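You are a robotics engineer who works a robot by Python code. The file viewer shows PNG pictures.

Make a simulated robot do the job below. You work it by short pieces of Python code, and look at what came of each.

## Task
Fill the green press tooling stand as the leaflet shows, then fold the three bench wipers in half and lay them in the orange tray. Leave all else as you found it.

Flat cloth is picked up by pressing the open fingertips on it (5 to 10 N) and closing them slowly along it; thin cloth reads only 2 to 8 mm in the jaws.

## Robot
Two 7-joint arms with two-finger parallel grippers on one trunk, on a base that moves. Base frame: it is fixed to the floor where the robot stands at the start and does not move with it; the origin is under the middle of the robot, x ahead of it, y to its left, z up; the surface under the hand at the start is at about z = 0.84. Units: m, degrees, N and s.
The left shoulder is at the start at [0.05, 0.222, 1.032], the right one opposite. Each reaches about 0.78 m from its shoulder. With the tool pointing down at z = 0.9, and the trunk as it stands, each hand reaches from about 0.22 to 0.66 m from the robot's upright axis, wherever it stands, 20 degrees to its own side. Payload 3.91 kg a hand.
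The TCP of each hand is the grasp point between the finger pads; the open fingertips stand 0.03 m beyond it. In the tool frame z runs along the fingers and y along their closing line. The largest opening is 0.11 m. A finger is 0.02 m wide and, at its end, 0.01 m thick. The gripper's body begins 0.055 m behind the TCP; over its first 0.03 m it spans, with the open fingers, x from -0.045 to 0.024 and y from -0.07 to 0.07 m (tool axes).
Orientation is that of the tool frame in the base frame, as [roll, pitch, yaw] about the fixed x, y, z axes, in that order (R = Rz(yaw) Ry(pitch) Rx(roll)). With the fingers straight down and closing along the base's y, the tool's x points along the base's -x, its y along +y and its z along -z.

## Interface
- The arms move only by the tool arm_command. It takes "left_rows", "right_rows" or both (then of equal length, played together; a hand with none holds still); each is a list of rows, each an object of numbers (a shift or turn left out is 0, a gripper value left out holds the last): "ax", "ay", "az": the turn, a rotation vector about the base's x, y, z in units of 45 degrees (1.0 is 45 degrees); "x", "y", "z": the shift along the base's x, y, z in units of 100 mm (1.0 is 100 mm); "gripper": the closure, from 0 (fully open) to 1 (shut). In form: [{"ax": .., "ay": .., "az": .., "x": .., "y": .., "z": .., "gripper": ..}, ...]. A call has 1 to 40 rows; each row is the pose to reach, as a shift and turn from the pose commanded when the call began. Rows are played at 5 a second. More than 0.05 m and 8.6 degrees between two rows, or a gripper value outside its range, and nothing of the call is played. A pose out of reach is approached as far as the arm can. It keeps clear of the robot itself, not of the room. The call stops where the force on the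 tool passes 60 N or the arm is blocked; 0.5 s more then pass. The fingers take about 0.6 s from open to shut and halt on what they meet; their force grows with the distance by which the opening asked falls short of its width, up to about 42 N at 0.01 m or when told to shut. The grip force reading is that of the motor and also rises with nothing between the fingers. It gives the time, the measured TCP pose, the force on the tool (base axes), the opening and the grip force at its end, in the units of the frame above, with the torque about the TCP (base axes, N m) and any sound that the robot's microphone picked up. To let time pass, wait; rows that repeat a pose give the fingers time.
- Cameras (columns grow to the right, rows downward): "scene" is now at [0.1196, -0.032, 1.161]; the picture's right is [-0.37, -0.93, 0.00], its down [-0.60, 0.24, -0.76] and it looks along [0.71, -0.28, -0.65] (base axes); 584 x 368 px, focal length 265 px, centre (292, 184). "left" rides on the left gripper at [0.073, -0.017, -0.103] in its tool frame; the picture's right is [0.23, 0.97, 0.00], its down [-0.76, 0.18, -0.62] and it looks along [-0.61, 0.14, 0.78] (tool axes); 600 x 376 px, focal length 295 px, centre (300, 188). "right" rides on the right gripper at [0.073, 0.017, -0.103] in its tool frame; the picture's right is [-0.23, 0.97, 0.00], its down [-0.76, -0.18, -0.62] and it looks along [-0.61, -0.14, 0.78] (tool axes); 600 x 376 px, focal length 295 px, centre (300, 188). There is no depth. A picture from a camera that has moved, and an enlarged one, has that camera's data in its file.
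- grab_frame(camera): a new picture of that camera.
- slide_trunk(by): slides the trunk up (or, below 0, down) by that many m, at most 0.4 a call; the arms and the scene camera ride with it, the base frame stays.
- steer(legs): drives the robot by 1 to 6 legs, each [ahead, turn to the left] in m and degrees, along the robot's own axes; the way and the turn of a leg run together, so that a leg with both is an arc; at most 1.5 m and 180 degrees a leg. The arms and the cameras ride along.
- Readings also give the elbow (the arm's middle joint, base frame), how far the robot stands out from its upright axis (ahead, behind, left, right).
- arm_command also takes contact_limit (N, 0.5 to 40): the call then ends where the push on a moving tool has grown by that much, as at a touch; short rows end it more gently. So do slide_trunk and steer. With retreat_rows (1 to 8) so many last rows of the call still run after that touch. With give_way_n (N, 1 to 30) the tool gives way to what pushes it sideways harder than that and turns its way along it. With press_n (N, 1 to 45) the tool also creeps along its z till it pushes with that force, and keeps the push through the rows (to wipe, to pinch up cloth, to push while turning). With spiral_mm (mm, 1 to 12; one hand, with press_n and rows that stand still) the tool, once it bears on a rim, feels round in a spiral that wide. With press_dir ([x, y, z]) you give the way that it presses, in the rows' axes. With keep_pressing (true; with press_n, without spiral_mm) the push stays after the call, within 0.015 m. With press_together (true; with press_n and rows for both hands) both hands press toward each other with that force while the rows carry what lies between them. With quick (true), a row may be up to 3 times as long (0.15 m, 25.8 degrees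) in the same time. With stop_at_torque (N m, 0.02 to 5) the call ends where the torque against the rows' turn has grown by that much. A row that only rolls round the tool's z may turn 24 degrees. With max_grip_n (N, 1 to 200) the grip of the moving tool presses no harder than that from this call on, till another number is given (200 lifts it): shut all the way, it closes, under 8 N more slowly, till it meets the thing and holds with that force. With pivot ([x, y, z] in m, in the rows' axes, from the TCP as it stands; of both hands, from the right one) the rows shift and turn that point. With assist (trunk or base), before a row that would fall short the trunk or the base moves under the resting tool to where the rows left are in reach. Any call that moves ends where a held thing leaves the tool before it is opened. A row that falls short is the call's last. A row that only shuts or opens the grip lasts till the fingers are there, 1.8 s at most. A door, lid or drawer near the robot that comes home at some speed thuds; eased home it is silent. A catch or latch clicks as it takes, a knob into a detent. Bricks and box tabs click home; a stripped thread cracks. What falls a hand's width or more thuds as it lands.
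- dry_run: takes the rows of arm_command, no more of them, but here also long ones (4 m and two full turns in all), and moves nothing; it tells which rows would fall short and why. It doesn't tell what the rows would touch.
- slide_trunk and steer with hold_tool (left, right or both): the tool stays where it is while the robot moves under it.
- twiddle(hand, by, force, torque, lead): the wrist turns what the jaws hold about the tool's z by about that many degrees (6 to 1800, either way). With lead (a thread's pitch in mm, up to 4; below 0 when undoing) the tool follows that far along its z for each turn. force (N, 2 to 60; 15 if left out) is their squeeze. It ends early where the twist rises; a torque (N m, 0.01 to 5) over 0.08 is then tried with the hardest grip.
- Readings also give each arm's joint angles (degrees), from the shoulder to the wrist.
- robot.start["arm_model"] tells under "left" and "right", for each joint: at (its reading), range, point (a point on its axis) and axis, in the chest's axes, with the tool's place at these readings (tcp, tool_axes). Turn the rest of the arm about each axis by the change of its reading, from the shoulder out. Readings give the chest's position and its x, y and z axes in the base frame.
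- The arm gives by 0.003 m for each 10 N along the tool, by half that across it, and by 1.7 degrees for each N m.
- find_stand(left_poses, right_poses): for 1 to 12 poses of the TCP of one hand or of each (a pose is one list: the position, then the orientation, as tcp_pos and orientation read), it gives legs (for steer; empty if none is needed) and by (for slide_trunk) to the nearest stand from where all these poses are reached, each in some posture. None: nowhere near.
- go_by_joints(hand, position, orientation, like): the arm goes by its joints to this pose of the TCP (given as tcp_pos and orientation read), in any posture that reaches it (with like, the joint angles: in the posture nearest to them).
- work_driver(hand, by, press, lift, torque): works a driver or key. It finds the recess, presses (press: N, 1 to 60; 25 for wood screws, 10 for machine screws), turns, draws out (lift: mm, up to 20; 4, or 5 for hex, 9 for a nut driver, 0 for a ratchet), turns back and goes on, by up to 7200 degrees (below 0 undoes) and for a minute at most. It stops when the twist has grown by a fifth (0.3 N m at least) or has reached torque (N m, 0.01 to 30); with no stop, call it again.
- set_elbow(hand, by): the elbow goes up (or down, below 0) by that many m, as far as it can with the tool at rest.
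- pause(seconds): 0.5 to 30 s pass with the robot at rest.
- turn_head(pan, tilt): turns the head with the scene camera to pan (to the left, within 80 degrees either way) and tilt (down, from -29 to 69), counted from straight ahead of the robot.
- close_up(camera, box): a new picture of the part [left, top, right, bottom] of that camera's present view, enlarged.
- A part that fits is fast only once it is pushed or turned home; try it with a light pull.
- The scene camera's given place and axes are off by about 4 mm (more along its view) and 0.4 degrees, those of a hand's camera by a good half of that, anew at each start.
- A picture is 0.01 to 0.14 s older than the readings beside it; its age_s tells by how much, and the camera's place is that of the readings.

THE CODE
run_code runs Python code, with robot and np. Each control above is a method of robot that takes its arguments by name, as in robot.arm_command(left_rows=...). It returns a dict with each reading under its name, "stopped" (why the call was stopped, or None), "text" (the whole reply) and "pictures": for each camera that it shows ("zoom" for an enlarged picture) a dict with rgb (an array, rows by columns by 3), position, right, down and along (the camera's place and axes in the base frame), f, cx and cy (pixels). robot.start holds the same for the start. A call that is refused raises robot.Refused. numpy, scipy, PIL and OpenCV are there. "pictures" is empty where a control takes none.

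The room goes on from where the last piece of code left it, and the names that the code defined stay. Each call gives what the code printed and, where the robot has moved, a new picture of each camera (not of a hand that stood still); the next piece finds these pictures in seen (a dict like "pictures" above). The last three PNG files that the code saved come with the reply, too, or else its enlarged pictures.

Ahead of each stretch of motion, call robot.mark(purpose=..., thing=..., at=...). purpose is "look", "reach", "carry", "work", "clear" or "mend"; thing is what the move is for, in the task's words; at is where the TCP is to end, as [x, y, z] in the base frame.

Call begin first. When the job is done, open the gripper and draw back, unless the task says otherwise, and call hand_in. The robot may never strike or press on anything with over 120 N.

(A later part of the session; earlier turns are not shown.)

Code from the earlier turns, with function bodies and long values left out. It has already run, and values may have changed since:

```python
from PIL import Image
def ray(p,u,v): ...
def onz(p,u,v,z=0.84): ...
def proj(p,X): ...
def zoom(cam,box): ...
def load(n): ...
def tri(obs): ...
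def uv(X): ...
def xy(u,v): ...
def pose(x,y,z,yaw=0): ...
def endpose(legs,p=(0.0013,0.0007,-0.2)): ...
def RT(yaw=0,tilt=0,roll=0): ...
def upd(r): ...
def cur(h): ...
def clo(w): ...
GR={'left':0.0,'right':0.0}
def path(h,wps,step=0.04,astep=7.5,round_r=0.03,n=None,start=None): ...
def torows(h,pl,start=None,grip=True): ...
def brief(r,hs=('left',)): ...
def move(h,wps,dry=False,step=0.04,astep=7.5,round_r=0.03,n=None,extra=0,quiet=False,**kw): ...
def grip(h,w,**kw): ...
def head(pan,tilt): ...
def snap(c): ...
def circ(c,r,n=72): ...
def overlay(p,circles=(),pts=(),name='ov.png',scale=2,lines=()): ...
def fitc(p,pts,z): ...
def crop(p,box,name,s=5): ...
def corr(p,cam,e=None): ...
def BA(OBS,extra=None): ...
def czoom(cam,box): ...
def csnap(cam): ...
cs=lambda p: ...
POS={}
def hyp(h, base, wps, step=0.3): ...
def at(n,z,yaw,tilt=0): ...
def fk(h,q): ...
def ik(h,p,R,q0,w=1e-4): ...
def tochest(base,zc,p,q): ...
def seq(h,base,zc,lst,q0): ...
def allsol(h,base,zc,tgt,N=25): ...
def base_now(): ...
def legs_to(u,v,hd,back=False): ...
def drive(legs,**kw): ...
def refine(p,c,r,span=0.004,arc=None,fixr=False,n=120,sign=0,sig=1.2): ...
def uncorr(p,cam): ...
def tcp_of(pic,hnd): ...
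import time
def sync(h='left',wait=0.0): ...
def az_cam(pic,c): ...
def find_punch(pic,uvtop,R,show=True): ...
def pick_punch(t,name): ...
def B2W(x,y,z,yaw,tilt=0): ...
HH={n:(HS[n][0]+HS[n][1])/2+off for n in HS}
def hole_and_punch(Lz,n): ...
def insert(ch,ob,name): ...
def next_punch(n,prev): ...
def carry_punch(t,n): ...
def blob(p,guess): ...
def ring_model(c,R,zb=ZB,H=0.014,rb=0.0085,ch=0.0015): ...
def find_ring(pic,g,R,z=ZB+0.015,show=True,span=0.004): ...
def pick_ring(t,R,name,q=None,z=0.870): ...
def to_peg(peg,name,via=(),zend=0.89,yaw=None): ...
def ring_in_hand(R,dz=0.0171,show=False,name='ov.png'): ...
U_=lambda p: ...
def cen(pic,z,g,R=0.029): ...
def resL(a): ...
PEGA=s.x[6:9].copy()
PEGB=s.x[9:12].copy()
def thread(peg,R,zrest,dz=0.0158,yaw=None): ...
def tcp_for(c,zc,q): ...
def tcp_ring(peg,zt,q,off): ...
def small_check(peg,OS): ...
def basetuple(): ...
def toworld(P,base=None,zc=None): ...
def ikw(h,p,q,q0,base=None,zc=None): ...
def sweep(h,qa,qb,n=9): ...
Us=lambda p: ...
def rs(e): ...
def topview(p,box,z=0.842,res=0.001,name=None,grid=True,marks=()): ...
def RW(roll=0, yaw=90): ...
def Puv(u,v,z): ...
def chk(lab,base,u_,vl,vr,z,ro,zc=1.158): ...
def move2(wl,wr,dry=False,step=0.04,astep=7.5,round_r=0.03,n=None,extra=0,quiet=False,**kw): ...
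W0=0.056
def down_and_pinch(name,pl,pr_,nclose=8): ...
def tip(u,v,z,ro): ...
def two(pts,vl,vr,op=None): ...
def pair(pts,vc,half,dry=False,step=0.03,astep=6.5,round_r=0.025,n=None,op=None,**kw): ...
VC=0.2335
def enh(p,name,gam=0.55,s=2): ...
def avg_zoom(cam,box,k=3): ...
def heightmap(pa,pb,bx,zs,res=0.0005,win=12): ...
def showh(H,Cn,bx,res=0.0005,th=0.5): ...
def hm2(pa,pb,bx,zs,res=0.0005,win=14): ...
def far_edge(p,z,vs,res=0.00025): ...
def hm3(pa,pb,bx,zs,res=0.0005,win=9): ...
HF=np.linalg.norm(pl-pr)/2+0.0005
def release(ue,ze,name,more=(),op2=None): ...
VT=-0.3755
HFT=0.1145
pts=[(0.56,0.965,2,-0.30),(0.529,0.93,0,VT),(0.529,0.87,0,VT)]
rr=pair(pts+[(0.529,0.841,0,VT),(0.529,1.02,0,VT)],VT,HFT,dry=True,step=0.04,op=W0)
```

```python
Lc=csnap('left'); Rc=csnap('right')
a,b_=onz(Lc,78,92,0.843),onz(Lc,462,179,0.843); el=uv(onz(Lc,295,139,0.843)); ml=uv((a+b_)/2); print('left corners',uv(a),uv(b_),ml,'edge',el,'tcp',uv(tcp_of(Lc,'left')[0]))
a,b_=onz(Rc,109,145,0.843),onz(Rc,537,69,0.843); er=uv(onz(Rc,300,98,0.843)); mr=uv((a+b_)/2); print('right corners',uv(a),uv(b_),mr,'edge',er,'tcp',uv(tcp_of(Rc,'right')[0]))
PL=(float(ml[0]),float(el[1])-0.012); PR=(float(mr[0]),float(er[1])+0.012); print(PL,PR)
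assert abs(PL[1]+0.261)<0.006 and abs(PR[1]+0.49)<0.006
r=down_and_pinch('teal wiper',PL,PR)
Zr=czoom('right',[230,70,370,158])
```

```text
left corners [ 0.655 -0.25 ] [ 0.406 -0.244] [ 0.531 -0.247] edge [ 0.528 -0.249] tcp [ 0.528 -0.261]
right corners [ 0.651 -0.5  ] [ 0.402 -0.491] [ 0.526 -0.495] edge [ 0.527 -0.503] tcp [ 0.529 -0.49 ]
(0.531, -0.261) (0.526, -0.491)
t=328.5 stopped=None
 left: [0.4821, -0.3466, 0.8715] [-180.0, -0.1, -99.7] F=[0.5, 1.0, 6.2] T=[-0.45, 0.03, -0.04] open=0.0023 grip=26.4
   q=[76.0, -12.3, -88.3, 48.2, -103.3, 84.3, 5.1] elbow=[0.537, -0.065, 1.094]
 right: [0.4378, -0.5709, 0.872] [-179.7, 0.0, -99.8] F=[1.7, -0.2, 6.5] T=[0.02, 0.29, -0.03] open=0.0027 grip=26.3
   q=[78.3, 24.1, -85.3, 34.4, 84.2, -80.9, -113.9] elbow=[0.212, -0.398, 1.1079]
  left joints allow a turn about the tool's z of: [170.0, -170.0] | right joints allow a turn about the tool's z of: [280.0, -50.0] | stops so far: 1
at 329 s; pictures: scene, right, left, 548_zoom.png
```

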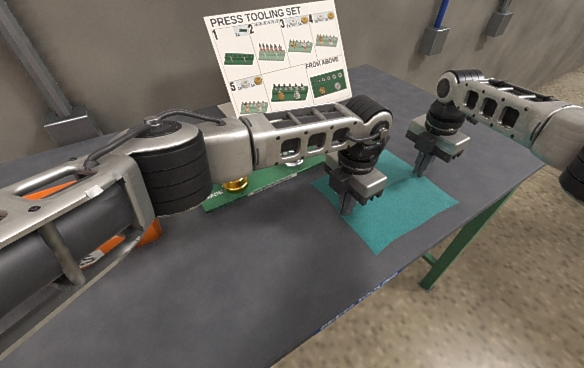

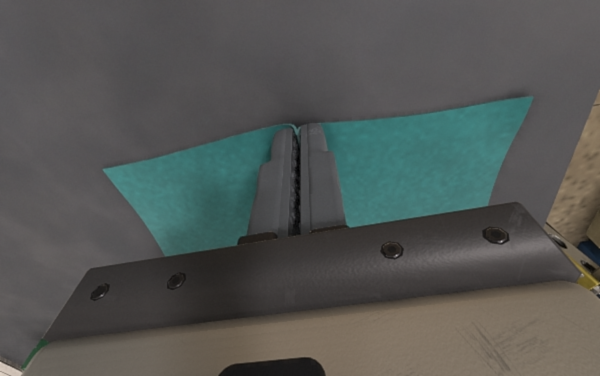

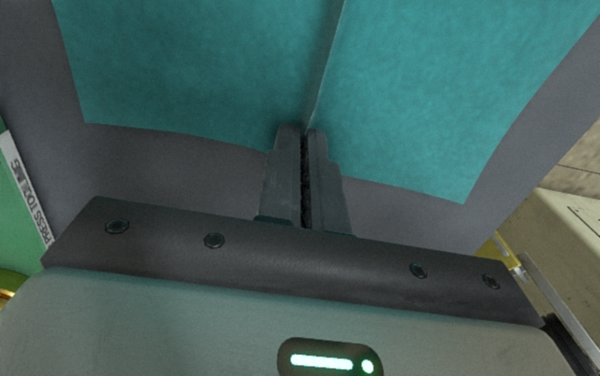

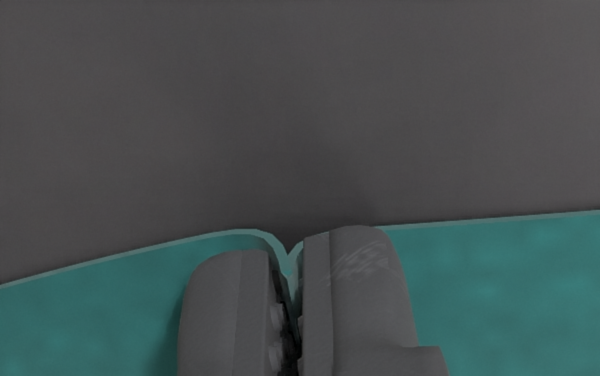

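```python
sync('left'); sync('right'); pl,pr=cur('left')[0],cur('right')[0]; HF=np.linalg.norm(pl-pr)/2+0.0005; um,vm=uv((pl+pr)/2); print(HF,um,vm)
robot.mark(purpose='work',thing='teal wiper',at=[pl[0],pl[1],1.0])
pts=[(um,0.985,0,vm),(0.49,1.04,0,-0.22)]
rr=pair(pts,vm,HF,step=0.022,dry=True)
if 'every row' in rr['text']:
    r=pair(pts,vm,HF,step=0.022,round_r=0.02)
    if min(r['left_opening'],r['right_opening'])>0.001:
        robot.mark(purpose='carry',thing='teal wiper',at=tip(0.729,VC+HF,0.872,18).tolist())
        r=drive([[0,42]])
```

```text
0.11540229181752758 0.529 -0.376
16 rows: every row is in reach
t=332.2 stopped=None
 left: [0.4667, -0.1855, 1.0662] [179.9, 0.0, -99.6] F=[0.1, -1.3, -0.7] T=[0.08, -0.13, 0.02] open=0.0023 grip=26.4
   q=[98.5, 16.5, -80.7, 104.1, -79.0, 99.1, 33.5] elbow=[0.647, 0.035, 1.206]
 right: [0.4263, -0.4116, 1.0659] [179.4, 0.0, -99.8] F=[-0.1, 0.9, -1.1] T=[-0.04, 0.03, -0.13] open=0.0023 grip=26.5
   q=[95.2, 37.5, -79.5, 87.1, 93.7, -104.4, -73.7] elbow=[0.148, -0.423, 1.186]
  left joints allow a turn about the tool's z of: [200.0, -140.0] | right joints allow a turn about the tool's z of: [240.0, -90.0] | stops so far: 1
t=334.8 stopped=None
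 left: [0.5639, 0.0504, 1.0663] [179.9, 0.0, -58.3] F=[0.6, -0.1, -0.2] T=[-0.28, -0.03, 0.04] open=0.0023 grip=26.1
   q=[98.5, 16.5, -80.7, 104.3, -79.0, 99.2, 33.6] elbow=[0.554, 0.335, 1.206]
 right: [0.6841, -0.1459, 1.0657] [179.5, 0.1, -58.0] F=[-0.8, 0.6, -1.2] T=[-0.04, 0.21, 0.0] open=0.0023 grip=26.0
   q=[95.1, 37.5, -79.4, 87.1, 93.7, -104.3, -74.2] elbow=[0.483, -0.339, 1.186]
  stops so far: 1
base [0.194 0.096 7.4  ] [0.55, 0.29, 0.34, 0.46]
at 335 s; pictures: scene, right, left
```

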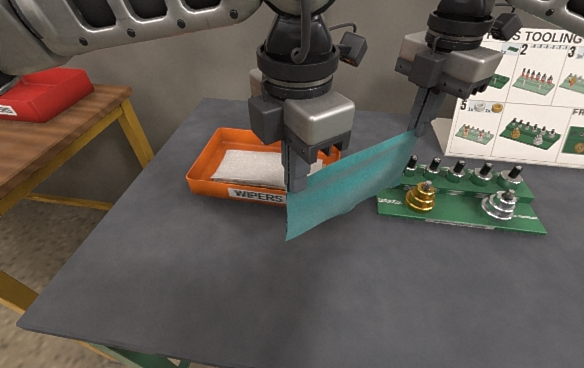

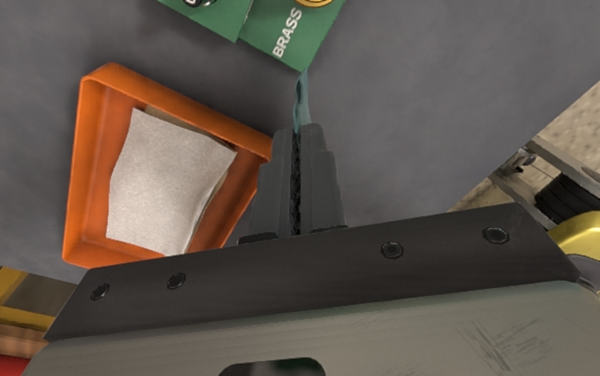

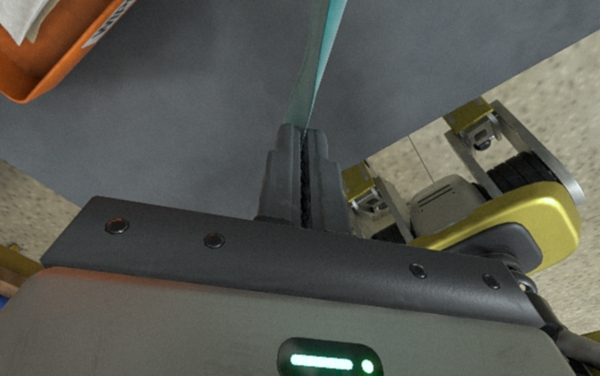

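```python
Zq=czoom('right',[60,60,290,270])
sync('left'); sync('right')
app=[(0.69,1.035,8,0.19),(0.79,1.027,18,VC),(0.841,1.005,18,VC),(0.843,0.983,18,VC)]
rr=pair(app,VC,HF,dry=True,astep=5.5)
if 'every row' in rr['text']:
    r=pair(app,VC,HF,astep=5.5); time.sleep(0.5)
    Zt=czoom('scene',[195,85,355,206]); Zr=czoom('right',[240,20,400,140])
```

```text
15 rows: every row is in reach
t=339.1 stopped=None
 left: [0.8818, 0.2048, 1.0116] [-161.9, -0.1, -99.8] F=[-0.8, 0.3, 0.4] T=[-0.37, -0.08, 0.05] open=0.0023 grip=26.2
   q=[90.7, 14.9, -82.7, 39.3, -100.6, 78.0, -72.8] elbow=[0.559, 0.326, 1.167]
 right: [0.8418, -0.0214, 1.0113] [-161.9, 0.0, -99.5] F=[-0.2, 0.5, -0.4] T=[-0.03, 0.14, 0.14] open=0.0023 grip=26.1
   q=[91.2, 2.4, -84.3, 42.0, 73.3, -82.3, -43.2] elbow=[0.542, -0.168, 1.169]
  left joints allow a turn about the tool's z of: [100.0, -240.0] | right joints allow a turn about the tool's z of: [220.0, -130.0] | stops so far: 1
at 340 s; pictures: scene, right, left, 556_zoom.png, 561_zoom.png, 562_zoom.png
```

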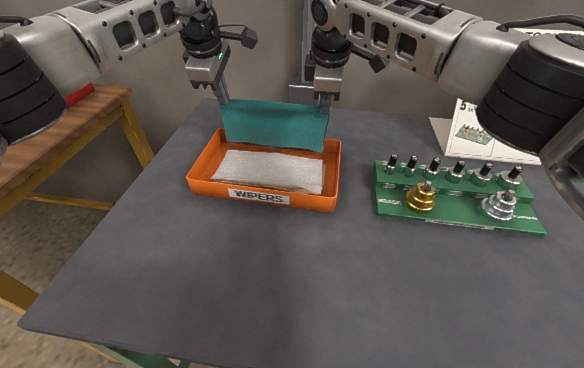

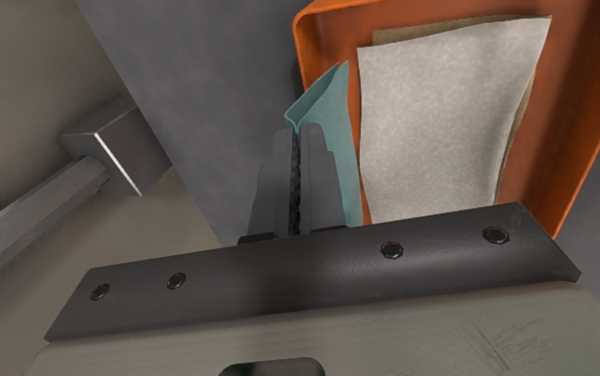

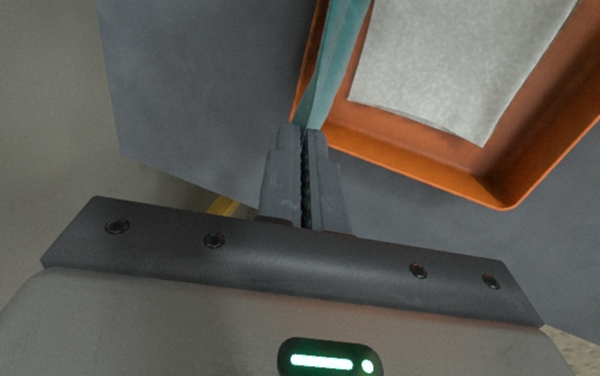

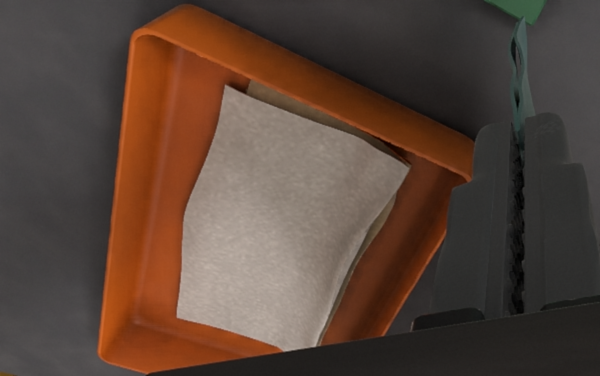

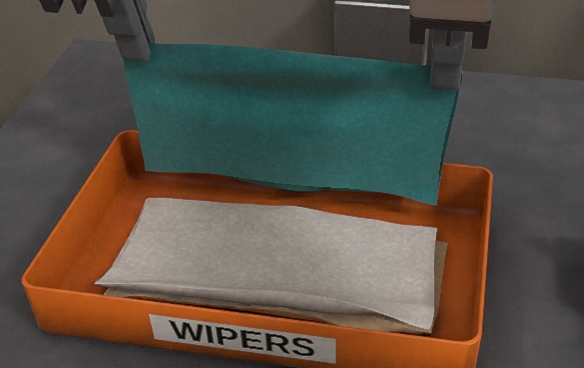

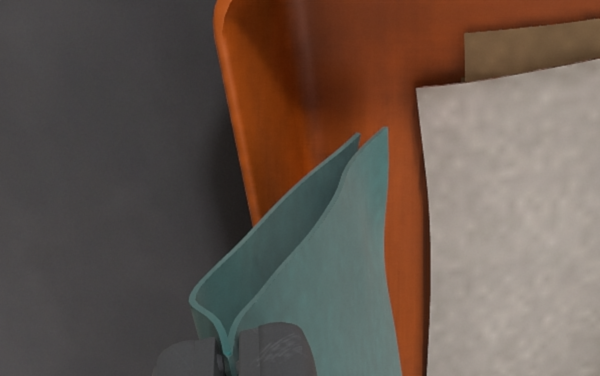

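```python
Lc=csnap('left'); X,e=tri([(Lc,482,147),(Zt,95,283)]); print('white crease left',uv(X),X[2].round(3),e)
sync('left'); sync('right')
r=pair([(0.823,0.963,18),(0.775,0.912,18),(0.728,0.872,18)],VC,HF,step=0.014,round_r=0.01)
Zr=czoom('right',[130,70,350,208]); Zl=czoom('left',[120,30,360,180])
```

```text
white crease left [0.715 0.36 ] 0.861 [array([ 0. , -0.3]), array([-0.3, -0.1])]
t=343.5 stopped=None
 left: [0.7679, 0.2234, 0.9003] [-162.0, -0.1, -99.8] F=[1.0, -0.1, -0.7] T=[-0.11, 0.03, -0.02] open=0.0023 grip=25.3
   q=[78.7, 38.6, -88.0, 86.0, -110.6, 70.7, -46.9] elbow=[0.511, 0.441, 1.112]
 right: [0.7282, -0.0028, 0.9006] [-161.9, 0.0, -99.5] F=[0.2, 1.1, 0.2] T=[-0.05, 0.15, 0.07] open=0.0023 grip=25.9
   q=[81.9, 16.8, -93.6, 83.0, 65.3, -78.6, -13.4] elbow=[0.528, -0.242, 1.118]
  left joints allow a turn about the tool's z of: [130.0, -250.0] | right joints allow a turn about the tool's z of: [240.0, -160.0] | stops so far: 1
at 344 s; pictures: scene, right, left, 568_zoom.png, 569_zoom.png
```

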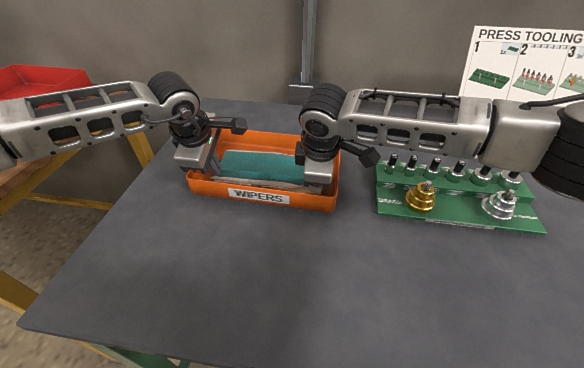

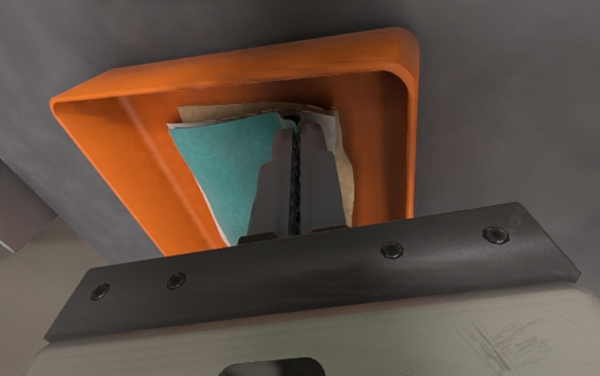

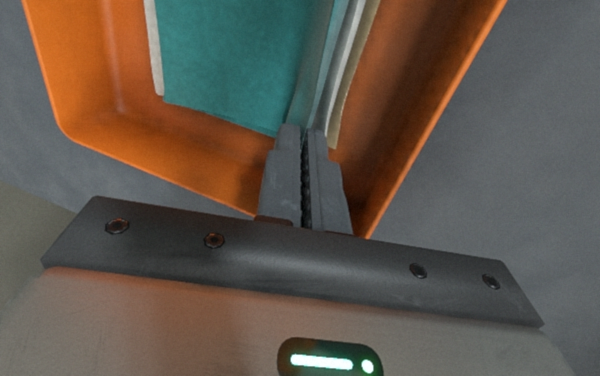

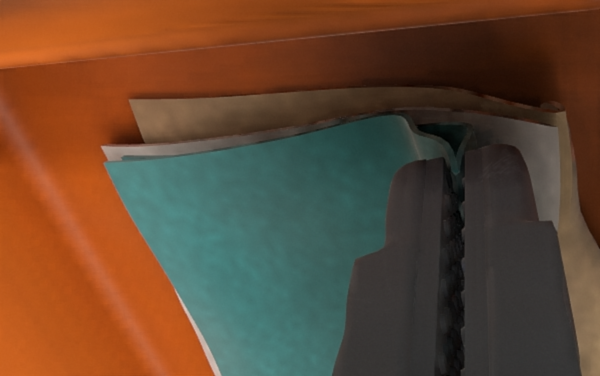

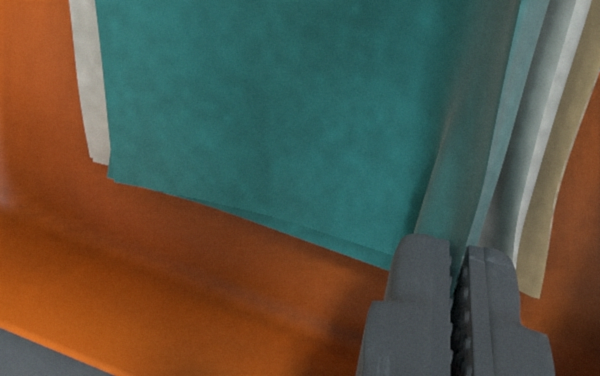

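```python
sync('left'); sync('right')
robot.mark(purpose='clear',thing='teal wiper',at=Puv(0.52,0.42,1.06).tolist())
g=clo(0.018); rows=[{'gripper':g}]
r=upd(robot.arm_command(left_rows=rows,right_rows=rows)); GR['left']=GR['right']=g
sync('left'); sync('right')
r=pair([(0.728-0.017,0.872+0.045,18),(0.69,0.965,16)],VC,HF,step=0.022,round_r=0.01)
Zr=czoom('right',[150,30,370,168]); Zl=czoom('left',[150,0,350,125])
sync('left'); sync('right')
wl=[(Puv(0.52,0.42,1.06),RW(0),0.11)]; wr=[(Puv(0.47,-0.22,1.06),RW(0),0.11)]
rr=move2(wl,wr,dry=True)
if 'every row' in rr['text']: r=move2(wl,wr)
time.sleep(0.5)
Zt=czoom('scene',[185,118,355,225])
```

```text
t=345.9 stopped=None
 left: [0.7306, 0.2298, 0.9944] [-164.0, -0.1, -99.3] F=[-0.1, 0.3, 0.1] T=[-0.07, -0.09, 0.07] open=0.0182 grip=0.0
   q=[88.1, 44.0, -84.3, 97.1, -102.3, 83.4, -43.6] elbow=[0.5, 0.464, 1.155]
 right: [0.6928, 0.0029, 0.9947] [-164.1, -0.2, -99.9] F=[0.5, 0.6, -0.4] T=[-0.17, 0.29, -0.33] open=0.0182 grip=0.1
   q=[89.8, 18.9, -86.6, 92.3, 74.3, -91.0, -9.9] elbow=[0.528, -0.252, 1.16]
  left joints allow a turn about the tool's z of: [130.0, -220.0] | right joints allow a turn about the tool's z of: [190.0, -160.0] | stops so far: 1
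12 rows: every row is in reach
t=348.8 stopped=None
 left: [0.584, 0.3268, 1.0598] [-179.8, 0.0, -99.9] F=[0.0, 0.3, -0.1] T=[-0.05, -0.09, 0.0] open=0.1098 grip=0.1
   q=[94.6, 67.4, -77.0, 118.2, -80.1, 104.2, -45.1] elbow=[0.407, 0.543, 1.175]
 right: [0.4267, -0.2941, 1.0598] [-179.9, 0.1, -99.4] F=[-0.2, 1.0, -1.1] T=[-0.05, 0.25, -0.14] open=0.1098 grip=0.0
   q=[93.5, 98.8, -69.5, 139.1, 108.2, -105.6, -40.4] elbow=[0.204, -0.458, 1.165]
  left joints allow a turn about the tool's z of: [120.0, -220.0] | right joints allow a turn about the tool's z of: [210.0, -130.0] | stops so far: 1
at 349 s; pictures: scene, right, left, 577_zoom.png, 578_zoom.png, 583_zoom.png
```

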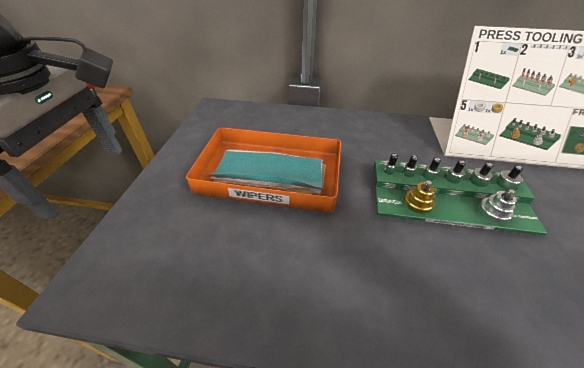

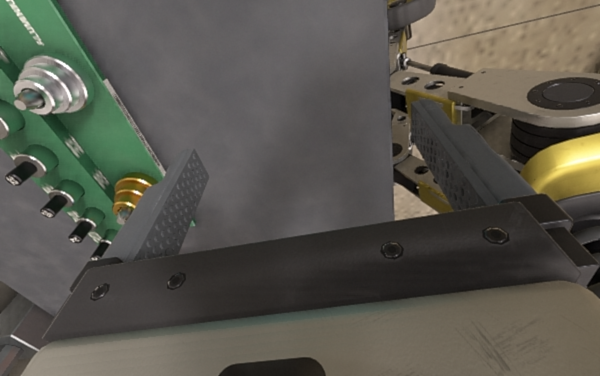

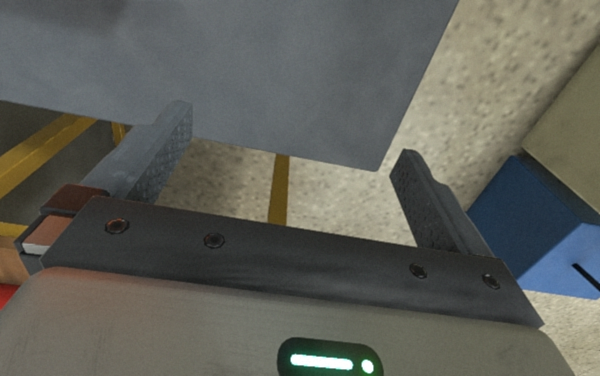

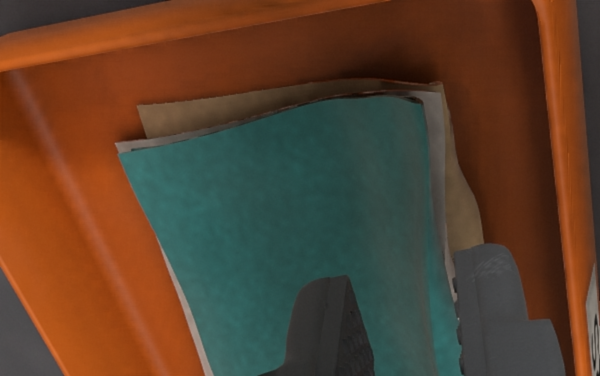

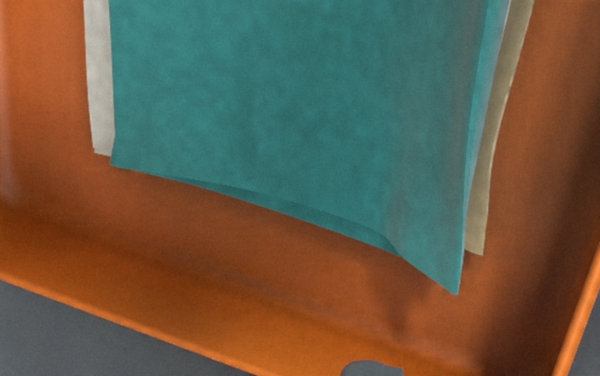

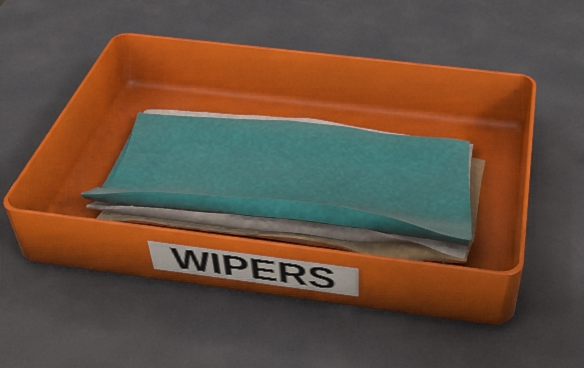

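```python
for n,ob_ in dict(creaseL=[(Zt,80,194),(Zl,457,294)],cornerL=[(Zt,137,112),(Zl,111,165)],creaseR=[(Zt,472,240),(Zr,424,103)],cornerR=[(Zt,470,142),(Zr,119,154)]).items():
    X,e=tri(ob_); print(n,uv(X),X[2].round(3),e)
Zs_=czoom('scene',[365,135,555,255]); 
Zk=czoom('right',[0,20,220,280])
Sf=csnap('scene')
print('leaflet foot',uv(onz(Sf,447,158,0.84)),'was',uv(POS['leafL']))
overlay(Zs_,[([*HH[n][:2],0.9165],0.008) for n in HH]+[([*P_[:2],0.90],0.017) for P_ in (PEGA,PEGB)],name='ov.png')
Image.fromarray(Zk['rgb']).save('a.png')
```

```text
creaseL [0.709 0.359] 0.876 [array([0.1, 0.1]), array([0. , 0.2])]
cornerL [0.826 0.365] 0.854 [array([0.1, 0.1]), array([0.2, 0.4])]
creaseR [0.71  0.107] 0.876 [array([-1.2, -0.9]), array([ 1. , -3.7])]
cornerR [0.831 0.115] 0.854 [array([-0.4, -0.5]), array([ 0.6, -1.4])]
leaflet foot [ 0.906 -0.207] was [ 0.92  -0.205]
at 349 s; pictures: ov.png, a.png
```

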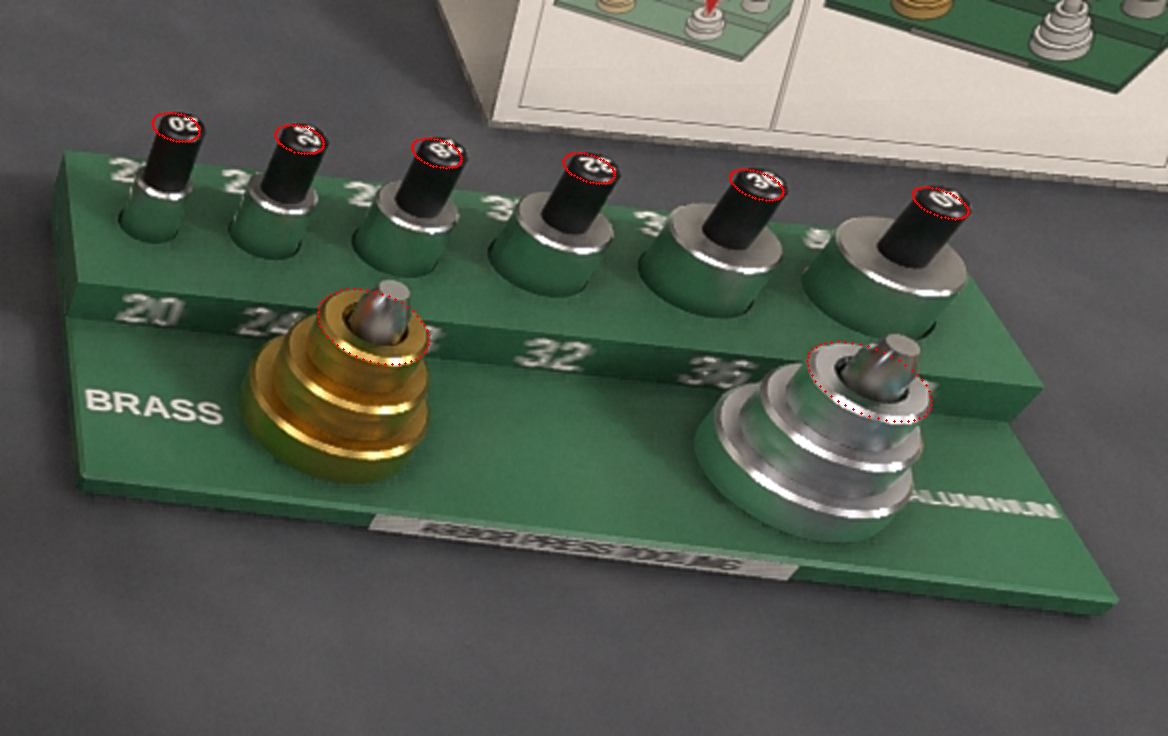

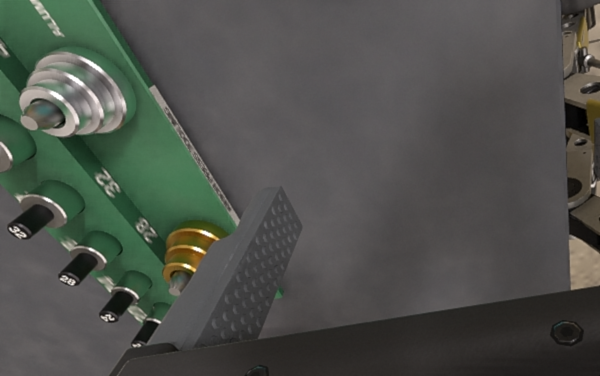

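Request:
hand_in()

```text
Handed in.
```

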